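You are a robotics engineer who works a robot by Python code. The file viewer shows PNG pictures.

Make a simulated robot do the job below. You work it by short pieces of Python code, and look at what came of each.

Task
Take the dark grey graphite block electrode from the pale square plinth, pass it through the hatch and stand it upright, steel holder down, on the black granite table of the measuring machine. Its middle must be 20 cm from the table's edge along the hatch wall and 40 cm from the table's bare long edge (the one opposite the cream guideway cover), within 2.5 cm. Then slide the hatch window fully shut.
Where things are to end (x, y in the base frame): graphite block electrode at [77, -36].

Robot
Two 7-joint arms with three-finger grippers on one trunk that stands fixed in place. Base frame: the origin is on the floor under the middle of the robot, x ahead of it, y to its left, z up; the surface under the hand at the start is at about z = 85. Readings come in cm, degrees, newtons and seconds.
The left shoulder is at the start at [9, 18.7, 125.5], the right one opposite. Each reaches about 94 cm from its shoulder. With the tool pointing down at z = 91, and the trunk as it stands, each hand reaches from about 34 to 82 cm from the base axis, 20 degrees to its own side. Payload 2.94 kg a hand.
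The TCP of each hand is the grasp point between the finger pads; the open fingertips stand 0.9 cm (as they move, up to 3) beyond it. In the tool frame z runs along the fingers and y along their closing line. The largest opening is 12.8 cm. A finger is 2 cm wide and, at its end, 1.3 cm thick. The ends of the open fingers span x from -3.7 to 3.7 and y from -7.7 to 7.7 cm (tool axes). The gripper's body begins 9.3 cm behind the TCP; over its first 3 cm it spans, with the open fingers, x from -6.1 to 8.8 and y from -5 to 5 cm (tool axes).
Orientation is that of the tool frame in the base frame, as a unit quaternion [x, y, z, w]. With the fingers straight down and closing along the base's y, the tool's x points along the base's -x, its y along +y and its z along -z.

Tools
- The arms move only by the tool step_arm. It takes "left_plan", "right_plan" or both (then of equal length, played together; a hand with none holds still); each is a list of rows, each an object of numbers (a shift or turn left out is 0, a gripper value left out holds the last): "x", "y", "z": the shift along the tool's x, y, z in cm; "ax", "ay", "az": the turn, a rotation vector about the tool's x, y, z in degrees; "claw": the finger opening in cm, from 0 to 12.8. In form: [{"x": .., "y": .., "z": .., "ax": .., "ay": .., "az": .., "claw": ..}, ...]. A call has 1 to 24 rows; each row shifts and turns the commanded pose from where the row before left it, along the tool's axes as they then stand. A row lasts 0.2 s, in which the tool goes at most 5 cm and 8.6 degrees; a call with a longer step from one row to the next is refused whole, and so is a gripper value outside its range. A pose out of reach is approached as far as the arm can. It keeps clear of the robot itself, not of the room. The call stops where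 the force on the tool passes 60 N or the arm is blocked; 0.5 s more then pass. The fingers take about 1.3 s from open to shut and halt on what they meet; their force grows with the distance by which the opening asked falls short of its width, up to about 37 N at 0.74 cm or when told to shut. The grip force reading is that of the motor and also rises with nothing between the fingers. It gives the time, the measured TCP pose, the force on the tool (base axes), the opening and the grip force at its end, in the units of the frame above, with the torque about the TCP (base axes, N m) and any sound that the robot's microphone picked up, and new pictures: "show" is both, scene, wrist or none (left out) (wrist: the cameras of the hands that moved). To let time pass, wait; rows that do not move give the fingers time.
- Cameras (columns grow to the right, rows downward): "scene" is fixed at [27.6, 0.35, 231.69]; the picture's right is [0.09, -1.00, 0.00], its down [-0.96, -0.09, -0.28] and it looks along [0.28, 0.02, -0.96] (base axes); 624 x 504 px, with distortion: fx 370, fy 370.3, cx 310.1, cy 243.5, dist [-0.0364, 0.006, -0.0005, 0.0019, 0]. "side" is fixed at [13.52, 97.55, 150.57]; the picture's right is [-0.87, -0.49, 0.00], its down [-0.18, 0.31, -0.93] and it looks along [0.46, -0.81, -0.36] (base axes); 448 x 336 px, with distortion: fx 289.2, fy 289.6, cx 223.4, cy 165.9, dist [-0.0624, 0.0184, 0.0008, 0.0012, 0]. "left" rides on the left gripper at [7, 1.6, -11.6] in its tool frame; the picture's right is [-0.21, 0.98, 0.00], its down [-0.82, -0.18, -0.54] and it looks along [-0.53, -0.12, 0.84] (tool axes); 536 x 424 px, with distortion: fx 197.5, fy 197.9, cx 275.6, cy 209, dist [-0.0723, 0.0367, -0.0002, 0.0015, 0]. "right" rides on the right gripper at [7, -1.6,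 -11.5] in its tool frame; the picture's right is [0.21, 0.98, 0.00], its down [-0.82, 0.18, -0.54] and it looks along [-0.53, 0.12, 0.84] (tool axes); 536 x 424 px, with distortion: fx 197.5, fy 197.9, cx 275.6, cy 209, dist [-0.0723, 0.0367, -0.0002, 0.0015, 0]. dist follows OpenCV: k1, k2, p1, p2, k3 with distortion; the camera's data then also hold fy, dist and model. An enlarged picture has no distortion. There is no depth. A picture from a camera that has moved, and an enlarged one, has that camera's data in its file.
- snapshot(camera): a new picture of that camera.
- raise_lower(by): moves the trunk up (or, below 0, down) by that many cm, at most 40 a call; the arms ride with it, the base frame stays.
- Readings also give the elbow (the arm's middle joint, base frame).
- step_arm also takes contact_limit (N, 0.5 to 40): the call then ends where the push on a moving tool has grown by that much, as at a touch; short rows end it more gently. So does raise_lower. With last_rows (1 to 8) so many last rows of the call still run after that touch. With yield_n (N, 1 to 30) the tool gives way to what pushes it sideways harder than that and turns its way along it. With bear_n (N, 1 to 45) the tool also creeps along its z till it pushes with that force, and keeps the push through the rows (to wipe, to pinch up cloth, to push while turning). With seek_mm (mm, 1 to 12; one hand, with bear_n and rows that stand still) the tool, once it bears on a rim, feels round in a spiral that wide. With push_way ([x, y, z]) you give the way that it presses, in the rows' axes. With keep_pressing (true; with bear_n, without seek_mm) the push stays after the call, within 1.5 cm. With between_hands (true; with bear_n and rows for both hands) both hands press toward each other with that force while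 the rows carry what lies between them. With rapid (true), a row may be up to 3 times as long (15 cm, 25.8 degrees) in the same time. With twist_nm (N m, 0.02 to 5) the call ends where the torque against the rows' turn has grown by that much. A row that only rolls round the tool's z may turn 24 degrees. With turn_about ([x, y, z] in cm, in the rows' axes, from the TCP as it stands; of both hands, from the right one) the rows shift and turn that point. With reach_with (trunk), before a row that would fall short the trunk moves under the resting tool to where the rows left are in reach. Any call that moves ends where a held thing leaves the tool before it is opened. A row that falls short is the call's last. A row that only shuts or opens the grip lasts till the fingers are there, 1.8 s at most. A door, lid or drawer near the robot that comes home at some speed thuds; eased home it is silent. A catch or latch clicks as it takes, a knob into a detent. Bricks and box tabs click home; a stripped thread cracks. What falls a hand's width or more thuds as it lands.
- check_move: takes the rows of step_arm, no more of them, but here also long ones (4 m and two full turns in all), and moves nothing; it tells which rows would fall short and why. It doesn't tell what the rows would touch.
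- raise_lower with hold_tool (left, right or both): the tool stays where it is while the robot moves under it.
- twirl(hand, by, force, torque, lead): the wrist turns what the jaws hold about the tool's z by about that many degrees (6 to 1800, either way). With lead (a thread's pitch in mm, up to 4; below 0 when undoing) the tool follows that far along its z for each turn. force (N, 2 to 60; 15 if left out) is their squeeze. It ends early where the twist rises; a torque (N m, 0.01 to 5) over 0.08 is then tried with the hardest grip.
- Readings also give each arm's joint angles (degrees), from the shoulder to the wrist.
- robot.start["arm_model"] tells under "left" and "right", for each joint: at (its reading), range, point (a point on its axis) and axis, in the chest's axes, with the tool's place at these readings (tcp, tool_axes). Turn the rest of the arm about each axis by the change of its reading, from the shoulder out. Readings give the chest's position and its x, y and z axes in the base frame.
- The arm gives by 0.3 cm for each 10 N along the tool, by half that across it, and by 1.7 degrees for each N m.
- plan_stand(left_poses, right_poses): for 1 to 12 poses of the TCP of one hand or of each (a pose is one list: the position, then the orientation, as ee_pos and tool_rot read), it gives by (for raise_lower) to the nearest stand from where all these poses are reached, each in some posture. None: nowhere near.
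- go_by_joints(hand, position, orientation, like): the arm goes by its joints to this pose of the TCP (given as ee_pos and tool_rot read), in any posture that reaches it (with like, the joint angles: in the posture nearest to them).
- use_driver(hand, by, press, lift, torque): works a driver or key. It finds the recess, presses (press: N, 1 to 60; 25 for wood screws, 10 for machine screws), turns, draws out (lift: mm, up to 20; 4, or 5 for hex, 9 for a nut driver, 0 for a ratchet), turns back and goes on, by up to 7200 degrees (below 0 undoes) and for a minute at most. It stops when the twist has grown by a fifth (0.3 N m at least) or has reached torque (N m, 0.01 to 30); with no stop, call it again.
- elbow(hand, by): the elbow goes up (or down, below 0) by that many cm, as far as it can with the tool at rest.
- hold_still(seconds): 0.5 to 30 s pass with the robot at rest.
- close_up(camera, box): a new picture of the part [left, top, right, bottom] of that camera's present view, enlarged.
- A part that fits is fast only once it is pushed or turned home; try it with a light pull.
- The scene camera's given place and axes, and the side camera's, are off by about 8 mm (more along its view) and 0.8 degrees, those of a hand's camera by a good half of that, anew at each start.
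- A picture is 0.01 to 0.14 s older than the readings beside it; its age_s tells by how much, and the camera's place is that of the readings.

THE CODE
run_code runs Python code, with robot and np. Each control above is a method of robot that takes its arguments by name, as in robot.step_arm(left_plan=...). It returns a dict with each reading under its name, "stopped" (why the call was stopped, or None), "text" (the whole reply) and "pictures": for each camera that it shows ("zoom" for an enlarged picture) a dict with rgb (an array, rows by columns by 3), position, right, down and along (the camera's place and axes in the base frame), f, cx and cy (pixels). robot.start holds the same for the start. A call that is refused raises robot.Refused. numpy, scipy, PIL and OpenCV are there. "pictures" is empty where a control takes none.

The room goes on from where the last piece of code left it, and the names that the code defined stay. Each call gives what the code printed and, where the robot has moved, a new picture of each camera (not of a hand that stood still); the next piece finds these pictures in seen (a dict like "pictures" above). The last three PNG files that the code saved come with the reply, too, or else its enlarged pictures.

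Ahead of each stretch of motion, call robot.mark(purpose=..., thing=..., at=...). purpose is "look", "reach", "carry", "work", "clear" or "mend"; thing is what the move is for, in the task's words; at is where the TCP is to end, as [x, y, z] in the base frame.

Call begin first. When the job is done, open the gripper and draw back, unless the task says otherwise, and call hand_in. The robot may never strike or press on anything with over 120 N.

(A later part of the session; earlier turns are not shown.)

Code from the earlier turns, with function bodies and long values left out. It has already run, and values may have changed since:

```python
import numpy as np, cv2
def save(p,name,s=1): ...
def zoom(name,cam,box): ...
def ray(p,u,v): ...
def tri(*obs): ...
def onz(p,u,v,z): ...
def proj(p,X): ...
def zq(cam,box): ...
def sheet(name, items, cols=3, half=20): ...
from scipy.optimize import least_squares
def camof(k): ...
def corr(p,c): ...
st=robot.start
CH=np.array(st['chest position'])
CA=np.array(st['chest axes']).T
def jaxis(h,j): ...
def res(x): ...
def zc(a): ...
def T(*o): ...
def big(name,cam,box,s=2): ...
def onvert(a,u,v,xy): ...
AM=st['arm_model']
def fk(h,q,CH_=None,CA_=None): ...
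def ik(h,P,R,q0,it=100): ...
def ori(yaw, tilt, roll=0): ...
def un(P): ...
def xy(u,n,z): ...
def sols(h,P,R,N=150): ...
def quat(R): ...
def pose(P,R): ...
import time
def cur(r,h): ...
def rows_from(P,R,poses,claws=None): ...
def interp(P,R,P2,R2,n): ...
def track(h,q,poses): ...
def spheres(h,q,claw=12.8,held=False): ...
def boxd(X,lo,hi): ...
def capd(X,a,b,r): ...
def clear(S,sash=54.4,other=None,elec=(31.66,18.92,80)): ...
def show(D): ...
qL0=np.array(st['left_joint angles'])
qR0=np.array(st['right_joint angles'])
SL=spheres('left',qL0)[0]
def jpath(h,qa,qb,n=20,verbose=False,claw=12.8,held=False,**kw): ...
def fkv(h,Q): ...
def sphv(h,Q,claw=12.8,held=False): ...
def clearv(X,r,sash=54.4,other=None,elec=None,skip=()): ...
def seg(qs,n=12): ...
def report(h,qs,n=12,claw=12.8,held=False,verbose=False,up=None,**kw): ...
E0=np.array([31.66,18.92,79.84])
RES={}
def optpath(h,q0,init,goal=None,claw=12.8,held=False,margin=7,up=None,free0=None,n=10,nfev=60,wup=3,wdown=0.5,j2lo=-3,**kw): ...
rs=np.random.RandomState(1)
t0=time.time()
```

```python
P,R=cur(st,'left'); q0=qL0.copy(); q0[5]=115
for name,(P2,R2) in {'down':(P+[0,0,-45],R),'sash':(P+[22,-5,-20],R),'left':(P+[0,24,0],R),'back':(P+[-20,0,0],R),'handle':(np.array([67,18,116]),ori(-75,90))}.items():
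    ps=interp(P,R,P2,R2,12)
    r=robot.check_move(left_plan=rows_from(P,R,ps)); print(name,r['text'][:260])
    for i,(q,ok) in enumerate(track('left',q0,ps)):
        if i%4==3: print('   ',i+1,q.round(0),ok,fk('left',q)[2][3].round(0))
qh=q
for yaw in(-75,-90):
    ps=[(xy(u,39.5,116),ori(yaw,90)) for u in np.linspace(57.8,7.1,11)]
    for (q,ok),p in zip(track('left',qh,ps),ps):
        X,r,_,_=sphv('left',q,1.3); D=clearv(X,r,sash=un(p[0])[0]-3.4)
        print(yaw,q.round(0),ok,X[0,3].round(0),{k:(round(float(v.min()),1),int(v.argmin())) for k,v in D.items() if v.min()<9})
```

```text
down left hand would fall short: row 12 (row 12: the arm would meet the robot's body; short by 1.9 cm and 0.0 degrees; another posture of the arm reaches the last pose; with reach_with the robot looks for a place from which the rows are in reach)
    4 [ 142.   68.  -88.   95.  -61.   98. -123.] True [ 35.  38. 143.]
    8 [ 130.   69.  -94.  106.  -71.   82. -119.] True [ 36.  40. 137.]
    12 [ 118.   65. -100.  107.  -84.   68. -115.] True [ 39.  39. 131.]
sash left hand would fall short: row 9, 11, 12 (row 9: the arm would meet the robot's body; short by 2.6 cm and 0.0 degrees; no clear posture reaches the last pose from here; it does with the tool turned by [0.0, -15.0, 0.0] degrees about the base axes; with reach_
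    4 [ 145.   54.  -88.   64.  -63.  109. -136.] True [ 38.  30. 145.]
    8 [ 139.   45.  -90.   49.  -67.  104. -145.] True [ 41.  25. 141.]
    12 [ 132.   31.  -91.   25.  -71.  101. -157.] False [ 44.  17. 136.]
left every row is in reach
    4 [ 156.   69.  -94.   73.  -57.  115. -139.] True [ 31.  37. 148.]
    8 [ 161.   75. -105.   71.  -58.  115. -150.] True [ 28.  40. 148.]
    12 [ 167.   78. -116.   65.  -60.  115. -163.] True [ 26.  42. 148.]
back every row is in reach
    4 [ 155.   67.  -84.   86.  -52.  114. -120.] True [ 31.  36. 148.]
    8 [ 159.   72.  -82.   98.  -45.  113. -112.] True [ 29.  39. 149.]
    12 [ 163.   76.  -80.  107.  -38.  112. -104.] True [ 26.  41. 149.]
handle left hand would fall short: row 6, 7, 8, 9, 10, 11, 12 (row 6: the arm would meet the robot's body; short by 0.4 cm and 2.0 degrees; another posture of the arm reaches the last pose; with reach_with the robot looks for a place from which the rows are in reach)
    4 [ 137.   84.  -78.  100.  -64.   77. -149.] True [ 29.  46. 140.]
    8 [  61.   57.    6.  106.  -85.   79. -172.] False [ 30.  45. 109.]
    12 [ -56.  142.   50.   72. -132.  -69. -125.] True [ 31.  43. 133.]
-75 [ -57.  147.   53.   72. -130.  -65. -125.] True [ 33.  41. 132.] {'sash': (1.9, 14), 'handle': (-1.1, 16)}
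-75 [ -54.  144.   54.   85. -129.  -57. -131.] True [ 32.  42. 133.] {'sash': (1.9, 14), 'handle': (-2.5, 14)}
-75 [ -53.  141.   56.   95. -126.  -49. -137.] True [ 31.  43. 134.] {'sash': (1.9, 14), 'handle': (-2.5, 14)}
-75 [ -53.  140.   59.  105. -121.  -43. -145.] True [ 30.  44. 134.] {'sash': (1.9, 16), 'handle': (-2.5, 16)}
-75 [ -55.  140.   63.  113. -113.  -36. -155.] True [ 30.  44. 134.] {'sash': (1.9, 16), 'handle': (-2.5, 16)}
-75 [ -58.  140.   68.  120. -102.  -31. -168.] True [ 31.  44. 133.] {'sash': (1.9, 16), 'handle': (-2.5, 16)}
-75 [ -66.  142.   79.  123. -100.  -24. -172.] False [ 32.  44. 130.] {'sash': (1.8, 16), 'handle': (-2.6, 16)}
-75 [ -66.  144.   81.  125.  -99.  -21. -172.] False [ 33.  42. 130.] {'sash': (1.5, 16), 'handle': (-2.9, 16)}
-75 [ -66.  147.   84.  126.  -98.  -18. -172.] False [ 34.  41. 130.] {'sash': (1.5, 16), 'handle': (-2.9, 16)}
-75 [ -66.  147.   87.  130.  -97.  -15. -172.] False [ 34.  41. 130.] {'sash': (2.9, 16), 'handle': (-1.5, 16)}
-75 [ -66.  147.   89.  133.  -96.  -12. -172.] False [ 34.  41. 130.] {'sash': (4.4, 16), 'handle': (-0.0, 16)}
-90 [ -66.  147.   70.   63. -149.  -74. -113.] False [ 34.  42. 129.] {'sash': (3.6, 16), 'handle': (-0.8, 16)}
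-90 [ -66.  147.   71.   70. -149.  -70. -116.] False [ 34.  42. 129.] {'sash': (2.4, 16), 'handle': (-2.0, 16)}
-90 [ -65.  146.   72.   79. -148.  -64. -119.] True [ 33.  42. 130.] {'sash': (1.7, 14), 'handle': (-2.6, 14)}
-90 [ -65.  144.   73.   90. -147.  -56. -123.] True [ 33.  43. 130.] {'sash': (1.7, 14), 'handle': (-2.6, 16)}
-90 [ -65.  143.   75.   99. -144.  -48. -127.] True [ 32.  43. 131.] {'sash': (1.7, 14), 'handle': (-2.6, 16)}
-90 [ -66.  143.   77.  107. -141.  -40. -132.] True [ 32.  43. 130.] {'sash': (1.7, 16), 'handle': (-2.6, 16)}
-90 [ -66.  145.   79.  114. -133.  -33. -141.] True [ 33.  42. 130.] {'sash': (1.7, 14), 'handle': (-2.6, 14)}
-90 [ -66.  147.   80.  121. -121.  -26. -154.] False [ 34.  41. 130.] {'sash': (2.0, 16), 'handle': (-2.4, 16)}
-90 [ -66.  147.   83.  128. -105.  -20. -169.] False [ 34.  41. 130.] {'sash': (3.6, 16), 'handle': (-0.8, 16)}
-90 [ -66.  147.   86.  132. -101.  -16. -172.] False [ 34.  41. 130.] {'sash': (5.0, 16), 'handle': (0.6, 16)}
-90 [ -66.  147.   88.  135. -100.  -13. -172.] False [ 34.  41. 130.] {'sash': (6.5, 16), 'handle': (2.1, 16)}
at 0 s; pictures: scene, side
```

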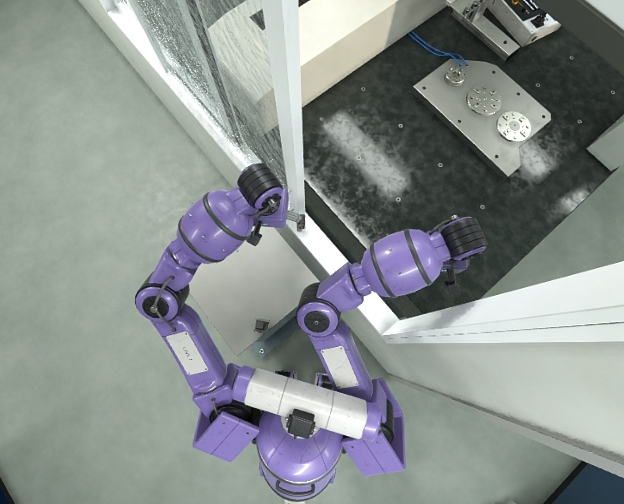

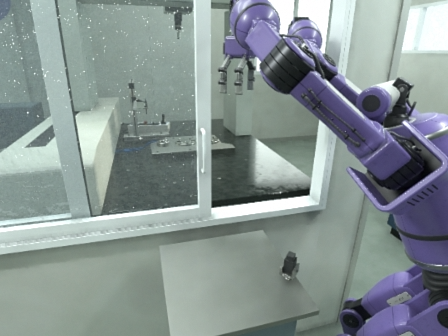

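```python
for tilt,roll in((90,0),(90,180),(60,0)):
  for u in(57.8,7.1):
    print('tilt',tilt,'roll',roll,'u',u); _=sols('left',xy(u,39.5,116),ori(-78,tilt,roll),60)
```

```text
tilt 90 roll 0 u 57.8
[ 134.   65. -147.   79. -120.  -73. -134.] elbow [ 37.  39. 137.]
[  94.   77.  -79.   80. -164.  -55. -108.] elbow [ 33.  47. 124.]
[ 68.  64. -31.  79. 156. -56. -81.] elbow [ 32.  46. 113.]
[ 62.  46.  -2.  79. 124. -70. -63.] elbow [ 33.  40. 104.]
[ 67.  23.  28.  79.  93. -94. -55.] elbow [36. 28. 99.]
[  79.    9.   53.   79.   69. -114.  -59.] elbow [ 39.  18. 102.]
[ -63.  147.   62.   68. -138.  -66. -120.] elbow [ 34.  41. 130.]
[ 133.   66. -146.   79.   60.   73.   46.] elbow [ 37.  39. 137.]
[ 125.   72. -130.   79.   48.   66.   52.] elbow [ 36.  42. 134.]
[ 92.  76. -75.  80.  13.  54.  74.] elbow [ 33.  47. 123.]
[ 79.  73. -54.  79.  -3.  54.  85.] elbow [ 32.  47. 119.]
[ 69.  19.  33.  79. -92.  98. 125.] elbow [ 36.  25. 100.]
[-63. 147.  62.  68.  42.  66.  60.] elbow [ 34.  41. 130.]
tilt 90 roll 0 u 7.1
[ 168.    9. -142.  143.  -37.  -93.  172.] elbow [ 31.   2. 150.]
[ 37.  -4. -33. 142.  37. -68. -14.] elbow [16. 13. 87.]
[ 27. -20. -29. 142.  37. -80. -31.] elbow [ 8.  5. 89.]
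[ 169.    8. -142.  143.  144.   94.   -7.] elbow [ 30.   1. 150.]
[ 132.   39. -112.  144.  143.   61.  -50.] elbow [ 44.  23. 136.]
[  67.   30.  -54.  144. -164.   44. -141.] elbow [35. 29. 99.]
[  53.   18.  -43.  143. -151.   52. -166.] elbow [27. 24. 92.]
[  37.   -5.  -33.  142. -143.   69.  165.] elbow [15. 13. 87.]
[  25.  -23.  -29.  142. -143.   82.  146.] elbow [ 7.  3. 90.]
tilt 90 roll 180 u 57.8
[ 122.   73. -123.   80. -136.  -64.   54.] elbow [ 35.  43. 132.]
[  99.   77.  -86.   80. -159.  -56.   68.] elbow [ 33.  47. 126.]
[ 67.  62. -27.  79. 152. -58. 102.] elbow [ 32.  45. 111.]
[ 62.  48.  -5.  79. 127. -68. 115.] elbow [ 32.  41. 105.]
[ 64.  32.  16.  79. 106. -83. 123.] elbow [ 34.  33. 100.]
[  79.    9.   53.   79.   70. -114.  122.] elbow [ 39.  18. 102.]
[ -65.  146.   67.   68. -142.  -65.   61.] elbow [ 33.  42. 129.]
[ 129.   69. -137.   79.   53.   69. -131.] elbow [ 36.  41. 135.]
[  88.   75.  -68.   80.    9.   54. -103.] elbow [ 33.  47. 122.]
[ 78.  72. -52.  80.  -4.  54. -94.] elbow [ 32.  47. 118.]
[ 71.  67. -37.  79. -18.  55. -85.] elbow [ 32.  47. 114.]
[ 62.  49.  -6.  79. -52.  67. -65.] elbow [ 32.  41. 105.]
[ 66.  25.  25.  79. -84.  92. -55.] elbow [ 35.  29. 100.]
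[  79.    8.   53.   80. -111.  114.  -59.] elbow [ 39.  18. 102.]
[ -63.  147.   62.   68.   42.   66. -120.] elbow [ 34.  41. 130.]
tilt 90 roll 180 u 7.1
[ 170.    7. -143.  143.  -36.  -95.   -5.] elbow [ 29.   0. 150.]
[ 152.   27. -130.  143.  -40.  -77.  -28.] elbow [ 39.  13. 145.]
[ 133.   39. -113.  144.  -37.  -61.  -49.] elbow [ 44.  22. 136.]
[  81.   39.  -66.  144.   -1.  -42. -115.] elbow [ 40.  31. 108.]
[  71.   33.  -57.  144.   11.  -43. -133.] elbow [ 37.  30. 101.]
[  50.   14.  -41.  143.   31.  -54. -172.] elbow [25. 22. 90.]
[ 25. -23. -29. 142.  37. -82. 146.] elbow [ 7.  3. 90.]
[ 168.    9. -142.  143.  143.   93.  172.] elbow [ 31.   2. 150.]
[  47.   10.  -38.  143. -146.   58.    2.] elbow [23. 20. 89.]
[  25.  -23.  -29.  142. -143.   82.  -34.] elbow [ 7.  3. 90.]
tilt 60 roll 0 u 57.8
[ 144.   70. -140.   81. -160.  -53. -102.] elbow [ 34.  40. 141.]
[115.  78. -91.  82. 162. -53. -76.] elbow [ 33.  45. 132.]
[ 85.  71. -43.  81. 131. -64. -56.] elbow [ 34.  46. 121.]
[ 76.  60. -20.  80. 113. -76. -49.] elbow [ 35.  43. 114.]
[ 74.  47.  -1.  80.  97. -90. -45.] elbow [ 37.  38. 109.]
[  75.   33.   15.   80.   80. -104.  -45.] elbow [ 39.  31. 106.]
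[-66. 143.  90.  70. 163. -58. -77.] elbow [ 32.  43. 131.]
[ 139.   10.  130.   81.  -68. -114. -128.] elbow [ 43.   9. 136.]
[ 143.   71. -138.   81.   18.   53.   79.] elbow [ 34.  40. 141.]
[116.  78. -93.  82. -17.  53. 103.] elbow [ 33.  45. 132.]
[ 86.  71. -43.  81. -49.  64. 124.] elbow [ 34.  46. 121.]
[ 74.  49.  -5.  80. -80.  87. 135.] elbow [ 37.  39. 110.]
[-47. 146.  58.  70.   8.  56.  88.] elbow [ 33.  40. 136.]
[-56. 144.  74.  70.  -6.  56.  96.] elbow [ 32.  42. 133.]
[142.  13. 137.  81. 106. 109.  51.] elbow [ 42.  10. 139.]
tilt 60 roll 0 u 7.1
[ 169.   37. -122.  141.  -13.  -31.  151.] elbow [ 31.  18. 155.]
[135.  46. -89. 142.  35. -39.  86.] elbow [ 42.  26. 139.]
[107.  39. -62. 141.  48. -59.  58.] elbow [ 45.  26. 123.]
[  67.   -5.  -29.  139.   38. -106.   11.] elbow [31.  8. 96.]
[ 119.   44.  -73.  141. -135.   50. -112.] elbow [ 45.  27. 130.]
[  74.    8.  -34.  140. -135.   96. -157.] elbow [ 37.  14. 100.]
[  65.   -8.  -28.  139. -144.  109. -172.] elbow [29.  7. 95.]
at 0 s; pictures: none, as the robot has not moved
```

```python
t0=time.time()
for key,(Ppre,Rg) in {'a':(np.array([36,15,101.]),ori(72,55)),'b':(np.array([42,12,103.]),ori(55,60)),'c':(np.array([45,5,100.]),ori(40,50))}.items():
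    out=[]
    for k in range(10):
        e=np.array([45,3,-35,125,24,-90,-18],float)
        init=[qR0+(e-qR0)/2+rs.randn(7)*[15,5,25,25,50,40,30]]
        for v in init: v[3]-=30
        out.append(optpath('right',qR0,init+[e],(Ppre,Rg),other=SL,elec=E0,nfev=50,margin=6.5,j2lo=0,n=14,wdown=.8))
    out.sort(key=lambda a:a[1]); RES[key]=out
    print(key,[round(c) for _,c in out],time.time()-t0)
    for qs,c in out[:1]: print(round(c)); report('right',qs,other=SL,elec=E0,verbose=True,n=8)
Rg=ori(87,30); Pg=E0+[0,0,3.6]-Rg[:,2]*2; up=Rg.T@[0,0,1]
qg,ok=ik('right',Pg,Rg,[41,3,-45,121,24,-105,-18]); print(qg,ok)
ql,ok=ik('right',Pg+[5,0,10],Rg,qg); print(ql,ok)
Rp=ori(-30,30); Pp=np.array([77.3,-36.1,84.8+3.6])-Rp[:,2]*2
qs,c=optpath('right',ql,[[80,8,46,64,-37,-85,20]],(Pp+[0,0,6],Rp),held=True,up=up,claw=5,other=SL,j2lo=0); report('right',qs,held=True,up=up,claw=5,other=SL,verbose=True)
```

```text
a [559, 559, 559, 559, 562, 569, 569, 569, 586, 770] 4.70171332359314
559
 -> [106.   0. 109.  76.  66. -57.  32.] P [ 83. -41. 122.] z [ 0.77 -0.26  0.58] el [ 43.  -9. 115.] dev 14.1 sink 0.0 len 55.0  {'jamb': (6.2, 12), 'head': (7.2, 0), 'other': (8.2, 3)}
       [ 55. -36. 134.] [ 0.06 -0.33 -0.94] [ 37.  -3. 142.] {'jamb': 6.2, 'head': 7.2}
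       [ 61. -43. 132.] [ 0.14 -0.6  -0.79] [ 39.  -3. 139.] {}
       [ 67. -48. 131.] [ 0.25 -0.79 -0.56] [ 41.  -4. 135.] {}
       [ 73. -51. 130.] [ 0.39 -0.87 -0.29] [ 42.  -5. 131.] {}
       [ 78. -51. 130.] [ 0.53 -0.84 -0.03] [ 43.  -6. 127.] {}
       [ 82. -49. 128.] [ 0.66 -0.72  0.22] [ 44.  -7. 123.] {}
       [ 83. -45. 126.] [ 0.74 -0.51  0.43] [ 44.  -8. 119.] {}
       [ 83. -41. 122.] [ 0.77 -0.26  0.58] [ 43.  -9. 115.] {}
 -> [ 39.   0. -25. 136.  35. -98. -15.] P [ 38.  16. 100.] z [ 0.2   0.79 -0.59] el [ 18. -16.  87.] dev 13.9 sink 0.0 len 87.0  {'jamb': (5.4, 3), 'sill': (5.6, 3), 'sash': (5.7, 18), 'handle': (8.7, 18), 'elec': (6.4, 14), 'torso': (7.1, 0)}
       [ 80. -39. 126.] [ 0.8  -0.03  0.6 ] [ 42. -10. 111.] {}
       [ 78. -33. 129.] [0.82 0.22 0.53] [ 41. -12. 106.] {}
       [ 77. -24. 128.] [0.82 0.44 0.36] [ 38. -13. 102.] {'jamb': 7.2}
       [ 74. -14. 125.] [0.78 0.61 0.15] [ 36. -14.  99.] {'jamb': 6.5, 'sill': 7.1}
       [ 69.  -4. 119.] [ 0.68  0.73 -0.08] [ 32. -14.  95.] {'jamb': 5.4, 'sill': 5.6, 'sash': 6.6}
       [ 61.   5. 112.] [ 0.55  0.78 -0.3 ] [ 28. -15.  92.] {'jamb': 5.6, 'sill': 5.8, 'sash': 5.7}
       [ 51.  12. 105.] [ 0.38  0.8  -0.47] [ 23. -15.  89.] {'jamb': 7.6, 'sill': 7.8}
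       [ 38.  16. 100.] [ 0.2   0.79 -0.59] [ 18. -16.  87.] {'elec': 6.4, 'torso': 7.1}
b [845, 845, 846, 846, 846, 856, 856, 870, 870, 964] 9.528221607208252
845
 -> [104.   0.  97.  82.  72. -50.  27.] P [ 79. -44. 129.] z [ 0.7  -0.32  0.65] el [ 43.  -9. 114.] dev 12.3 sink 0.0 len 51.0  {'jamb': (5.6, 12), 'head': (7.2, 0), 'other': (8.2, 3)}
       [ 54. -36. 134.] [ 0.06 -0.32 -0.94] [ 37.  -3. 142.] {'jamb': 5.6, 'head': 7.2}
       [ 60. -44. 133.] [ 0.13 -0.6  -0.79] [ 39.  -3. 139.] {}
       [ 65. -49. 133.] [ 0.22 -0.8  -0.55] [ 41.  -4. 135.] {}
       [ 69. -53. 133.] [ 0.33 -0.9  -0.27] [ 43.  -5. 131.] {}
       [ 74. -54. 134.] [ 0.44 -0.9   0.01] [ 43.  -6. 126.] {}
       [ 77. -52. 134.] [ 0.56 -0.78  0.28] [ 44.  -7. 122.] {}
       [ 79. -49. 132.] [ 0.65 -0.58  0.5 ] [ 44.  -8. 118.] {}
       [ 79. -44. 129.] [ 0.7  -0.32  0.65] [ 43.  -9. 114.] {}
 -> [ 39.   0. -22. 136.  24. -91.  -9.] P [ 45.  14. 102.] z [ 0.45  0.73 -0.52] el [ 18. -16.  87.] dev 14.0 sink 0.0 len 82.0  {'jamb': (5.4, 3), 'sill': (5.5, 3), 'sash': (6.3, 14), 'handle': (7.8, 16), 'torso': (7.2, 0)}
       [ 78. -40. 133.] [ 0.75 -0.07  0.66] [ 42. -11. 110.] {}
       [ 77. -32. 134.] [0.8  0.18 0.58] [ 40. -12. 106.] {'jamb': 8.0}
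       [ 76. -23. 132.] [0.82 0.39 0.42] [ 38. -13. 102.] {'jamb': 7.4}
       [ 73. -14. 128.] [0.81 0.54 0.2 ] [ 35. -14.  98.] {'jamb': 6.3, 'sill': 6.8}
       [ 69.  -5. 121.] [ 0.76  0.64 -0.02] [ 32. -14.  95.] {'jamb': 5.4, 'sill': 5.5, 'sash': 6.3}
       [ 63.   3. 114.] [ 0.68  0.7  -0.22] [ 28. -15.  92.] {'jamb': 5.7, 'sill': 5.9, 'sash': 6.6, 'handle': 7.8}
       [ 55.   9. 107.] [ 0.57  0.72 -0.39] [ 23. -15.  89.] {'jamb': 7.6, 'sill': 7.8}
       [ 45.  14. 102.] [ 0.45  0.73 -0.52] [ 18. -16.  87.] {'torso': 7.2}
c [964, 964, 964, 964, 964, 968, 999, 999, 999, 1117] 15.38364291191101
964
 -> [109.   0. 112.  73.  55. -43.  25.] P [ 86. -41. 117.] z [ 0.87 -0.37  0.33] el [ 43.  -8. 116.] dev 14.1 sink 0.0 len 57.0  {'jamb': (5.9, 12), 'head': (7.1, 0), 'other': (8.2, 3)}
       [ 54. -36. 134.] [ 0.02 -0.31 -0.95] [ 37.  -2. 142.] {'jamb': 5.9, 'head': 7.1}
       [ 60. -42. 131.] [ 0.08 -0.57 -0.81] [ 39.  -3. 139.] {}
       [ 66. -47. 130.] [ 0.18 -0.76 -0.62] [ 41.  -4. 135.] {}
       [ 72. -50. 128.] [ 0.32 -0.86 -0.39] [ 42.  -5. 132.] {}
       [ 77. -51. 127.] [ 0.48 -0.86 -0.17] [ 43.  -5. 128.] {}
       [ 82. -49. 124.] [ 0.64 -0.77  0.03] [ 44.  -6. 124.] {}
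       [ 85. -46. 121.] [ 0.78 -0.59  0.2 ] [ 44.  -7. 120.] {}
       [ 86. -41. 117.] [ 0.87 -0.37  0.33] [ 43.  -8. 116.] {}
 -> [  41.    0.  -18.  136.   12. -103.   -3.] P [48.  7. 99.] z [ 0.54  0.49 -0.68] el [ 19. -16.  88.] dev 11.9 sink 0.0 len 76.0  {'jamb': (5.3, 3), 'sill': (5.5, 3), 'sash': (5.5, 16), 'handle': (8.5, 16), 'torso': (7.4, 0)}
       [ 84. -42. 121.] [ 0.89 -0.2   0.4 ] [ 43. -10. 112.] {}
       [ 82. -38. 124.] [0.93 0.01 0.37] [ 41. -11. 107.] {}
       [ 80. -31. 125.] [0.95 0.21 0.23] [ 39. -12. 103.] {'jamb': 7.2}
       [ 78. -22. 122.] [0.93 0.35 0.04] [ 36. -13.  99.] {'jamb': 6.8, 'sill': 7.7}
       [ 73. -13. 117.] [ 0.88  0.45 -0.18] [ 33. -14.  96.] {'jamb': 5.5, 'sill': 5.7}
       [ 67.  -5. 111.] [ 0.79  0.49 -0.38] [ 29. -15.  93.] {'jamb': 5.3, 'sill': 5.5, 'sash': 5.5}
       [ 59.   2. 104.] [ 0.67  0.49 -0.55] [ 24. -15.  90.] {'jamb': 6.9, 'sill': 7.2}
       [48.  7. 99.] [ 0.54  0.49 -0.68] [ 19. -16.  88.] {'torso': 7.4}
[  38.17    5.04  -43.18  124.05   26.11 -101.34  -19.82] True
[  52.41    0.02  -32.71  124.11   35.19 -114.97  -15.13] True
 -> [ 82.   3.  51.  78. -35. -88.  -3.] P [ 76. -36.  96.] z [ 0.43 -0.25 -0.87] el [ 39. -14. 103.] dev 14.9 sink -1.0 len 76.0 tilt 10 {'jamb': (5.9, 3), 'sill': (5.9, 3), 'sash': (1.1, 19), 'handle': (7.2, 16), 'table': (4.5, 19), 'torso': (8.9, 0)}
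       [44. 16. 96.] [ 0.17  0.49 -0.85] [ 27. -13.  91.] {'jamb': 7.4, 'sill': 7.3}
       [51. 13. 98.] [ 0.3   0.46 -0.84] [ 28. -14.  92.] {'jamb': 6.8, 'sill': 6.7}
       [58.  9. 99.] [ 0.41  0.4  -0.82] [ 30. -14.  93.] {'jamb': 6.3, 'sill': 6.2, 'sash': 6.8}
       [ 63.   4. 100.] [ 0.5   0.33 -0.8 ] [ 31. -14.  94.] {'jamb': 6.1, 'sill': 5.9, 'sash': 1.1, 'handle': 7.5}
       [ 68.  -1. 101.] [ 0.57  0.24 -0.79] [ 32. -14.  95.] {'jamb': 5.9, 'sill': 5.9, 'sash': 2.0, 'handle': 7.2}
       [ 72.  -7. 102.] [ 0.61  0.14 -0.78] [ 33. -14.  96.] {'jamb': 5.9, 'sill': 6.1, 'sash': 7.1}
       [ 74. -13. 102.] [ 0.63  0.05 -0.78] [ 35. -14.  98.] {'jamb': 5.9, 'sill': 6.5}
       [ 76. -18. 102.] [ 0.62 -0.04 -0.78] [ 36. -14.  99.] {'jamb': 6.1, 'sill': 7.0}
       [ 77. -24. 101.] [ 0.59 -0.11 -0.8 ] [ 37. -14. 100.] {'jamb': 6.3, 'sill': 7.7}
       [ 77. -28. 100.] [ 0.55 -0.18 -0.82] [ 38. -14. 101.] {'jamb': 6.6}
       [ 77. -32.  98.] [ 0.5  -0.22 -0.84] [ 39. -14. 102.] {'jamb': 6.7, 'table': 6.6}
       [ 76. -36.  96.] [ 0.43 -0.25 -0.87] [ 39. -14. 103.] {'jamb': 6.7, 'table': 4.5}
at 0 s; pictures: none, as the robot has not moved
```

```python
import re
P,R=cur(st,'right'); q0=qR0.copy(); q0[5]=115
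def probe(h,P,R,q0,P2,R2,n=24):
    ps=interp(P,R,P2,R2,n)
    r=robot.check_move(**{h+'_plan':rows_from(P,R,ps)}); t=r['text']
    m=re.search(r'row (\d+)',t); k=int(m.group(1)) if m else n
    q,ok=track(h,q0,ps)[k-1]
    print((P2-P).round(0),'at',(ps[k-1][0]-P).round(1),'minnorm',q.round(0),fk(h,q)[2][3].round(0),t[28:].split('; another')[0][-120:] if m else t)
for d in [(0,0,-6),(0,6,0),(-6,0,0),(0,0,6),(10,0,-20),(20,0,-20),(25,-5,-40),(20,-15,-40),(10,-20,-40),(0,-30,-30),(15,10,0),(15,-10,-10)]:
    probe('right',P,R,q0,P+np.array(d),R)
probe('right',P,R,q0,np.array([83,-41,122.]),fk('right',RES['a'][0][0][1])[1])
Q=seg(RES['a'][0][0][:2],24); Ps,Rs,_=fkv('right',Q)
print(robot.check_move(right_plan=rows_from(P,R,list(zip(Ps,Rs))))['text'])
```

```text
[ 0.  0. -6.] at [ 0.  0. -6.] minnorm [152.  -3.  94.  97.  59. 110. 111.] [ 35.  -0. 143.] every row is in reach
[0. 6. 0.] at [0.  5.8 0. ] minnorm [161.  -6.  97.  90.  56. 115. 121.] [ 31.   2. 146.]  row 23 (row 23: the arm would meet the robot's body; short by 0.3 cm and 0.0 degrees
[-6.  0.  0.] at [-6.  0.  0.] minnorm [160.  -3.  90.  98.  50. 113. 106.] [ 32.   0. 146.] every row is in reach
[0. 0. 6.] at [0. 0. 6.] minnorm [167.   7. 101.  77.  49. 115. 124.] [ 31.  -5. 151.] every row is in reach
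[ 10.   0. -20.] at [ 10.   0. -20.] minnorm [139.  -4. 102.  92.  75. 100. 121.] [ 40.  -1. 135.] every row is in reach
[ 20.   0. -20.] at [ 15.8   0.  -15.8] minnorm [139.   4. 102.  73.  75. 104. 131.] [ 41.  -6. 137.]  row 19, 20, 21, 22, 23, 24 (row 19: the arm would meet the robot's body; short by 1.0 cm and 0.0 degrees
[ 25.  -5. -40.] at [ 14.6  -2.9 -23.3] minnorm [134.   2. 104.  81.  78.  98. 125.] [ 42.  -5. 133.] 14, 15, 16, 17, 18, 19, 20, 21, 22, 23, 24 (row 14: the arm would meet the robot's body; short by 0.9 cm and 0.0 degrees
[ 20. -15. -40.] at [ 11.7  -8.7 -23.3] minnorm [134.   7. 104.  84.  76.  96. 117.] [ 43.  -8. 134.] 14, 15, 16, 17, 18, 19, 20, 21, 22, 23, 24 (row 14: the arm would meet the robot's body; short by 0.9 cm and 0.0 degrees
[ 10. -20. -40.] at [  5.8 -11.7 -23.3] minnorm [136.   8. 104.  95.  74.  94. 106.] [ 43.  -8. 135.]  row 14, 16, 19, 20, 21, 22, 23, 24 (row 14: the arm would meet the robot's body; short by 1.2 cm and 0.0 degrees
[  0. -30. -30.] at [  0. -15. -15.] minnorm [144.  13.  99.  96.  64.  97.  99.] [ 41. -11. 141.] 14, 15, 16, 17, 18, 19, 20, 21, 22, 23, 24 (row 12: the arm would meet the robot's body; short by 1.3 cm and 0.0 degrees
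[15. 10.  0.] at [6.2 4.2 0. ] minnorm [157.   1.  99.  76.  61. 115. 129.] [ 34.  -2. 146.] 12, 13, 14, 15, 16, 17, 18, 19, 21, 23, 24 (row 10: the arm would meet the robot's body; short by 0.7 cm and 0.0 degrees
[ 15. -10. -10.] at [11.9 -7.9 -7.9] minnorm [145.  15.  98.  68.  68. 108. 124.] [ 41. -12. 142.]  row 19 (row 19: the arm would meet the robot's body; short by 0.3 cm and 0.0 degrees
[ 34. -13. -16.] at [ 2.8 -1.1 -1.3] minnorm [152.  -3.  91.  85.  54. 108. 111.] [ 36.  -0. 143.]  14, 15, 16, 17, 18, 19, 20, 21, 22, 23, 24 (row 2: the arm would meet the robot's body; short by 0.7 cm and 3.0 degrees
right hand would fall short: row 9, 10, 11, 12, 13, 14, 15, 16, 17, 18, 19, 20, 21, 22, 23, 24 (row 9: the arm would meet the robot's body; short by 2.5 cm and 8.0 degrees; another posture of the arm reaches the last pose; with reach_with the robot looks for a place from which the rows are in reach)
at 0 s; pictures: scene, side
```

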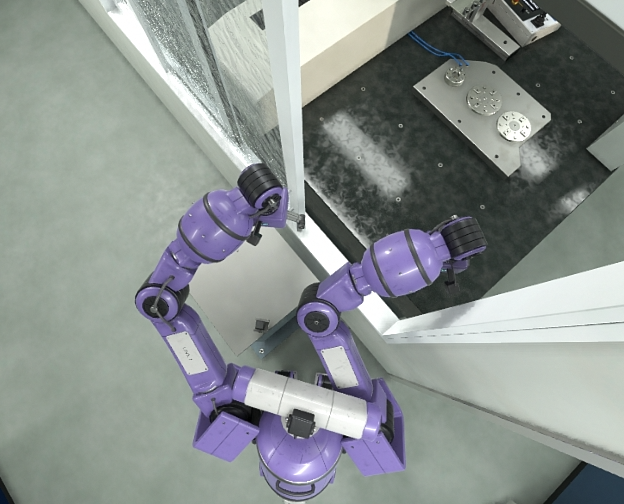

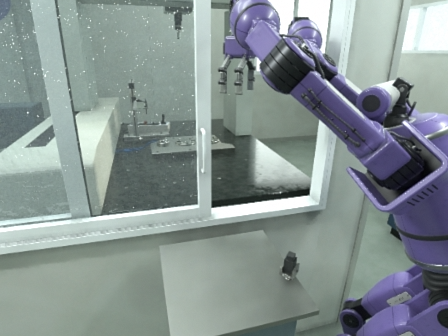

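```python
qs=RES['a'][0][0]
qs2,c=optpath('right',qR0,qs[1:],np.array([38,1,-27,135,35,-97,-16.]),other=SL,elec=E0,nfev=80,margin=6.5,j2lo=0.5,n=14,wdown=.8)
report('right',qs2,other=SL,elec=E0,n=30)
REACH=qs2
def brief(r,h):
    print('t',r['t'],'stopped',r['stopped'])
    for k in ('ee_pos','tool_rot','contact_force','ft_torque','width','finger_force','joint angles','elbow'): print(' ',k,r[h+'_'+k])
    print('  chest',r.get('chest position'),{k:v for k,v in r.items() if k not in st and k!='pictures'})
def goj(h,q):
    P,R,_,_=fk(h,q)
    r=robot.go_by_joints(hand=h,position=[round(float(x),2) for x in P],orientation=quat(R),like=[round(float(x),1) for x in q]); brief(r,h); return r
X,r_,P_,R_=sphv('right',seg(qs2[:2],30)); D=clearv(X,r_,other=SL)
assert min(v[3:].min() for v in D.values())>4
robot.mark(purpose='reach',thing='graphite block electrode',at=[31.6,18.0,85.2])
r=goj('right',REACH[1])
```

```text
-> [110.   1. 111.  79.  64. -62.  32.] P [ 81. -41. 126.] z [ 0.73 -0.24  0.64] el [ 44.  -8. 117.] dev 14.1 sink 0.0 len 54.0  {'jamb': (2.1, 12), 'head': (6.1, 0), 'other': (8.2, 3)}
 -> [ 38.   1. -27. 135.  35. -97. -16.] P [37. 17. 98.] z [ 0.16  0.78 -0.61] el [ 17. -16.  87.] dev 14.1 sink 0.0 len 89.0  {'jamb': (5.0, 3), 'sill': (5.2, 3), 'sash': (5.6, 18), 'handle': (8.3, 16), 'elec': (5.0, 14), 'torso': (7.1, 0)}
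Traceback (most recent call last):
  File "code23", line 16, in <module>
    r=goj('right',REACH[1])
  File "code23", line 12, in goj
    r=robot.go_by_joints(hand=h,position=[round(float(x),2) for x in P],orientation=quat(R),like=[round(float(x),1) for x in q]); brief(r,h); return r
Refused: it found no way there; nothing moved
at 0 s; pictures: scene, side
```

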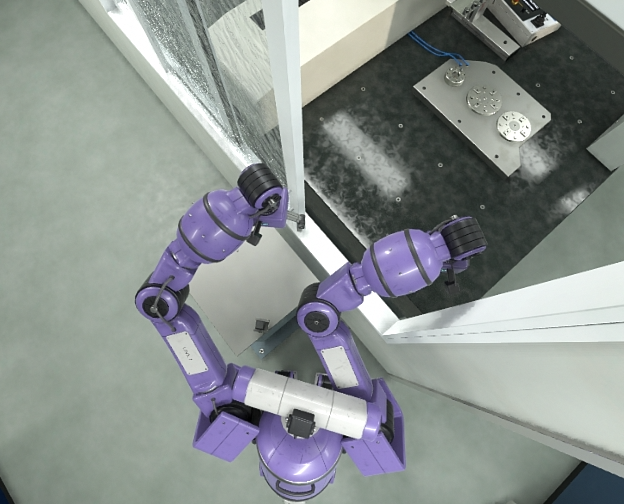

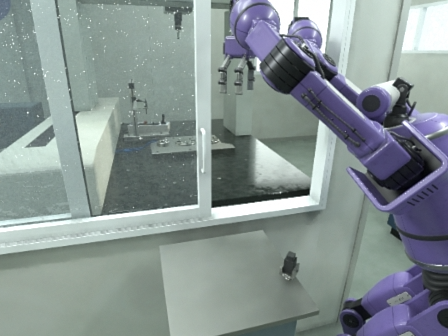

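```python
P,R=cur(st,'right')
def chk(h,P,R,ps,claws=None):
    t=robot.check_move(**{h+'_plan':rows_from(P,R,ps,claws)})['text']; return t.split('; another')[0][:170]
for n in (5,6,8,12):
    print(n,chk('right',P,R,interp(P,R,P+[10,0,-20],R,n)))
for n,k in((12,4),(16,5),(24,8)):
    Ps,Rs,_=fkv('right',seg(REACH[:2],n)[:k]); print(n,k,chk('right',P,R,list(zip(Ps,Rs))))
big('sh_scene','scene',[290,330,420,480],2)
big('sh_side','side',[330,70,448,220],3)
```

```text
5 every row is in reach
6 every row is in reach
8 every row is in reach
12 every row is in reach
12 4 every row is in reach
16 5 every row is in reach
24 8 every row is in reach
at 0 s; pictures: scene, side, sh_scene.png, sh_side.png
```

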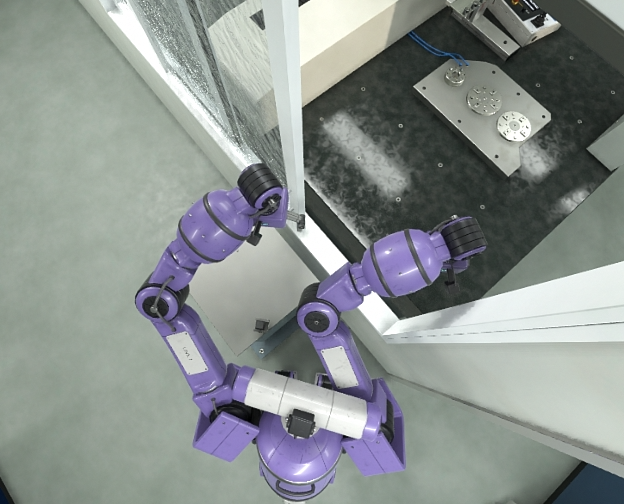

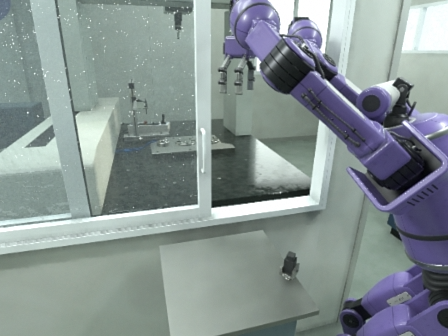

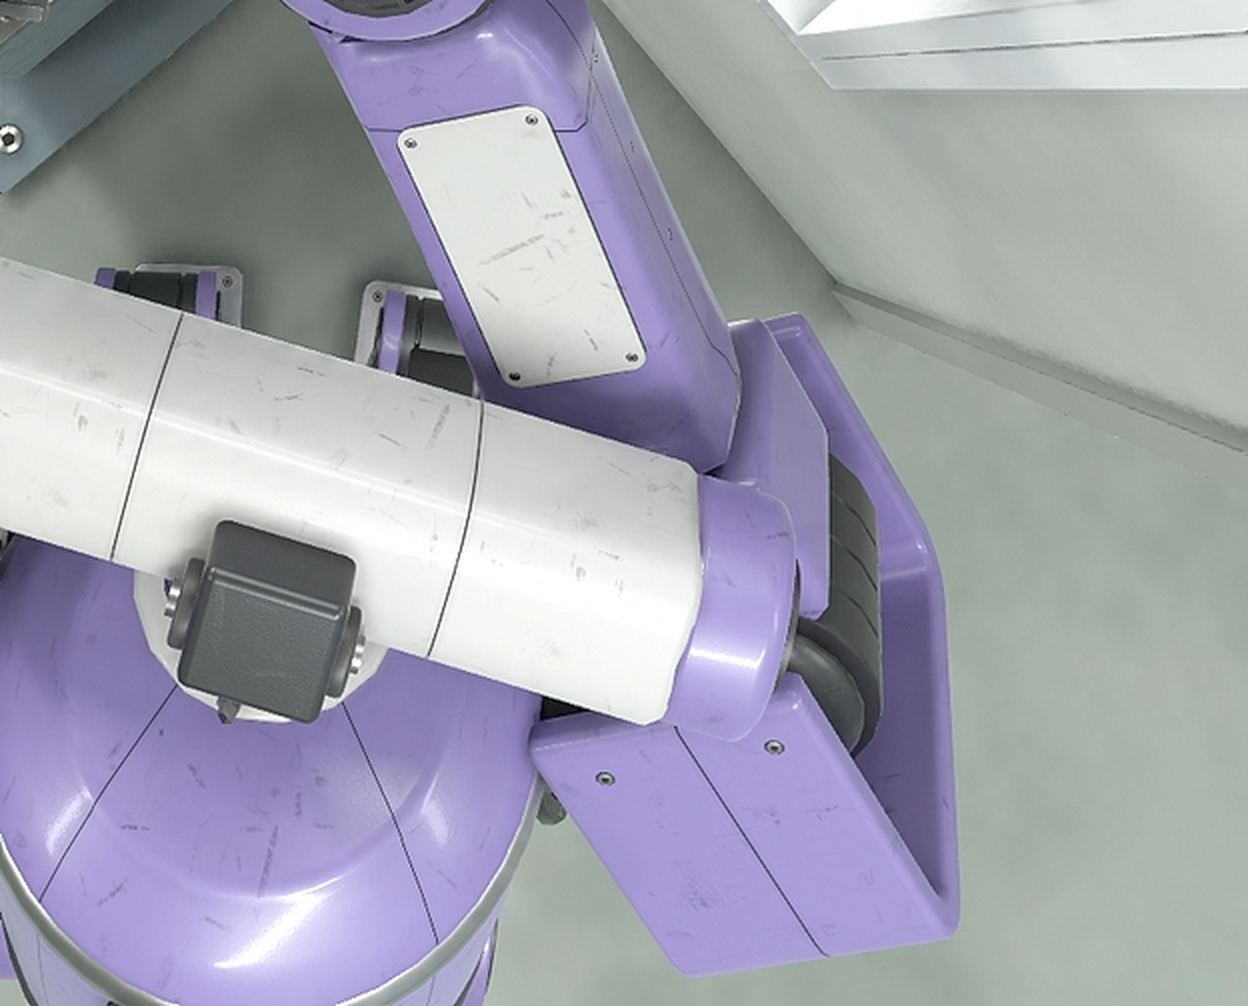

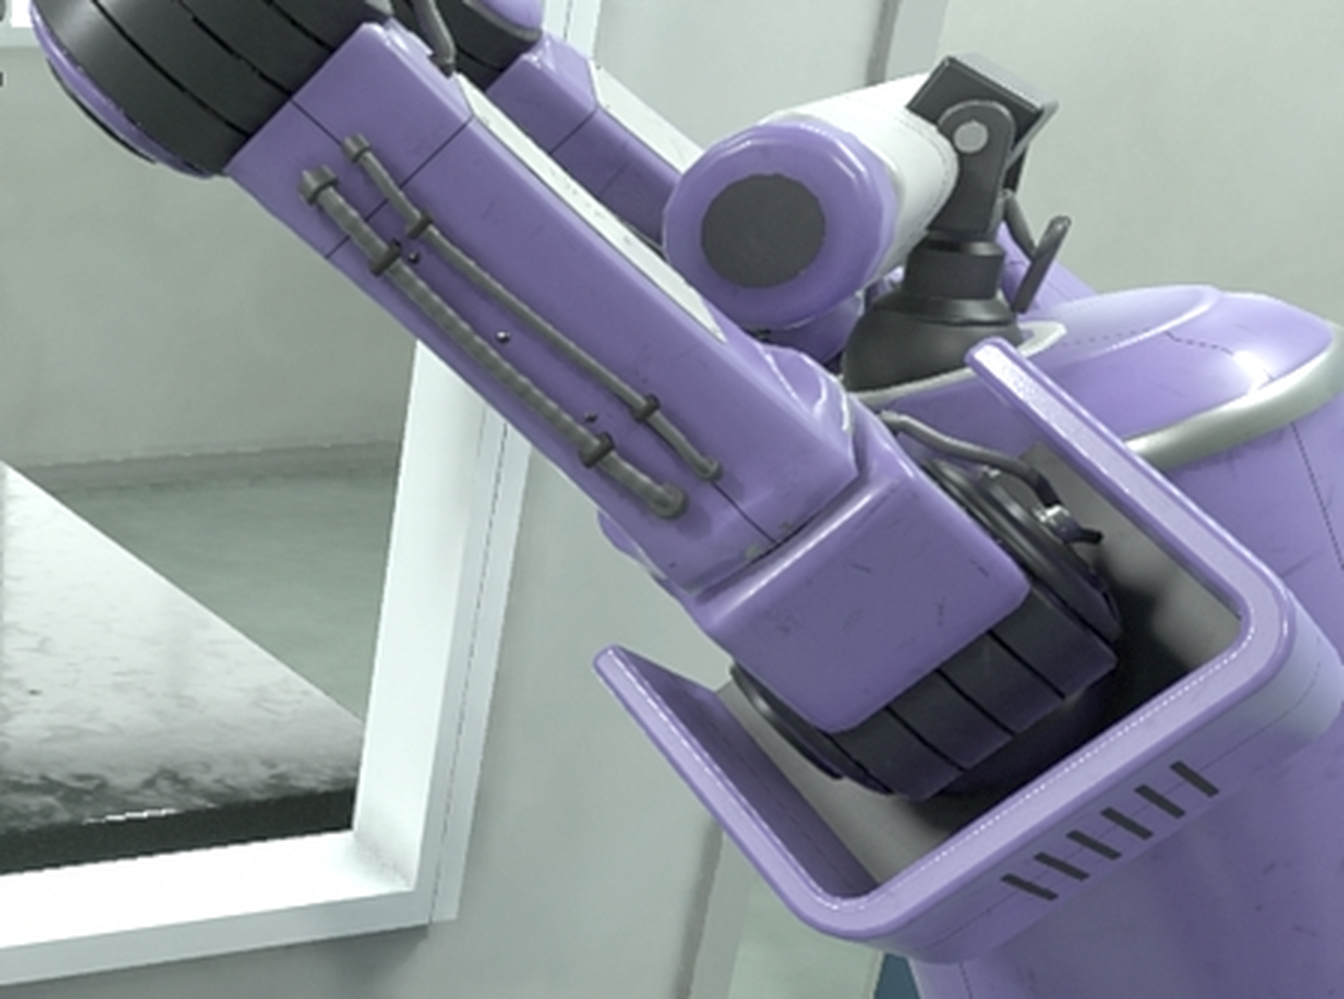

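```python
big('sh2_scene','scene',[180,350,320,470],2)
big('sh3_side','side',[350,72,430,132],3)
big('sh3_scene','scene',[340,390,410,446],2)
```

```text
at 0 s; pictures: sh2_scene.png, sh3_side.png, sh3_scene.png
```

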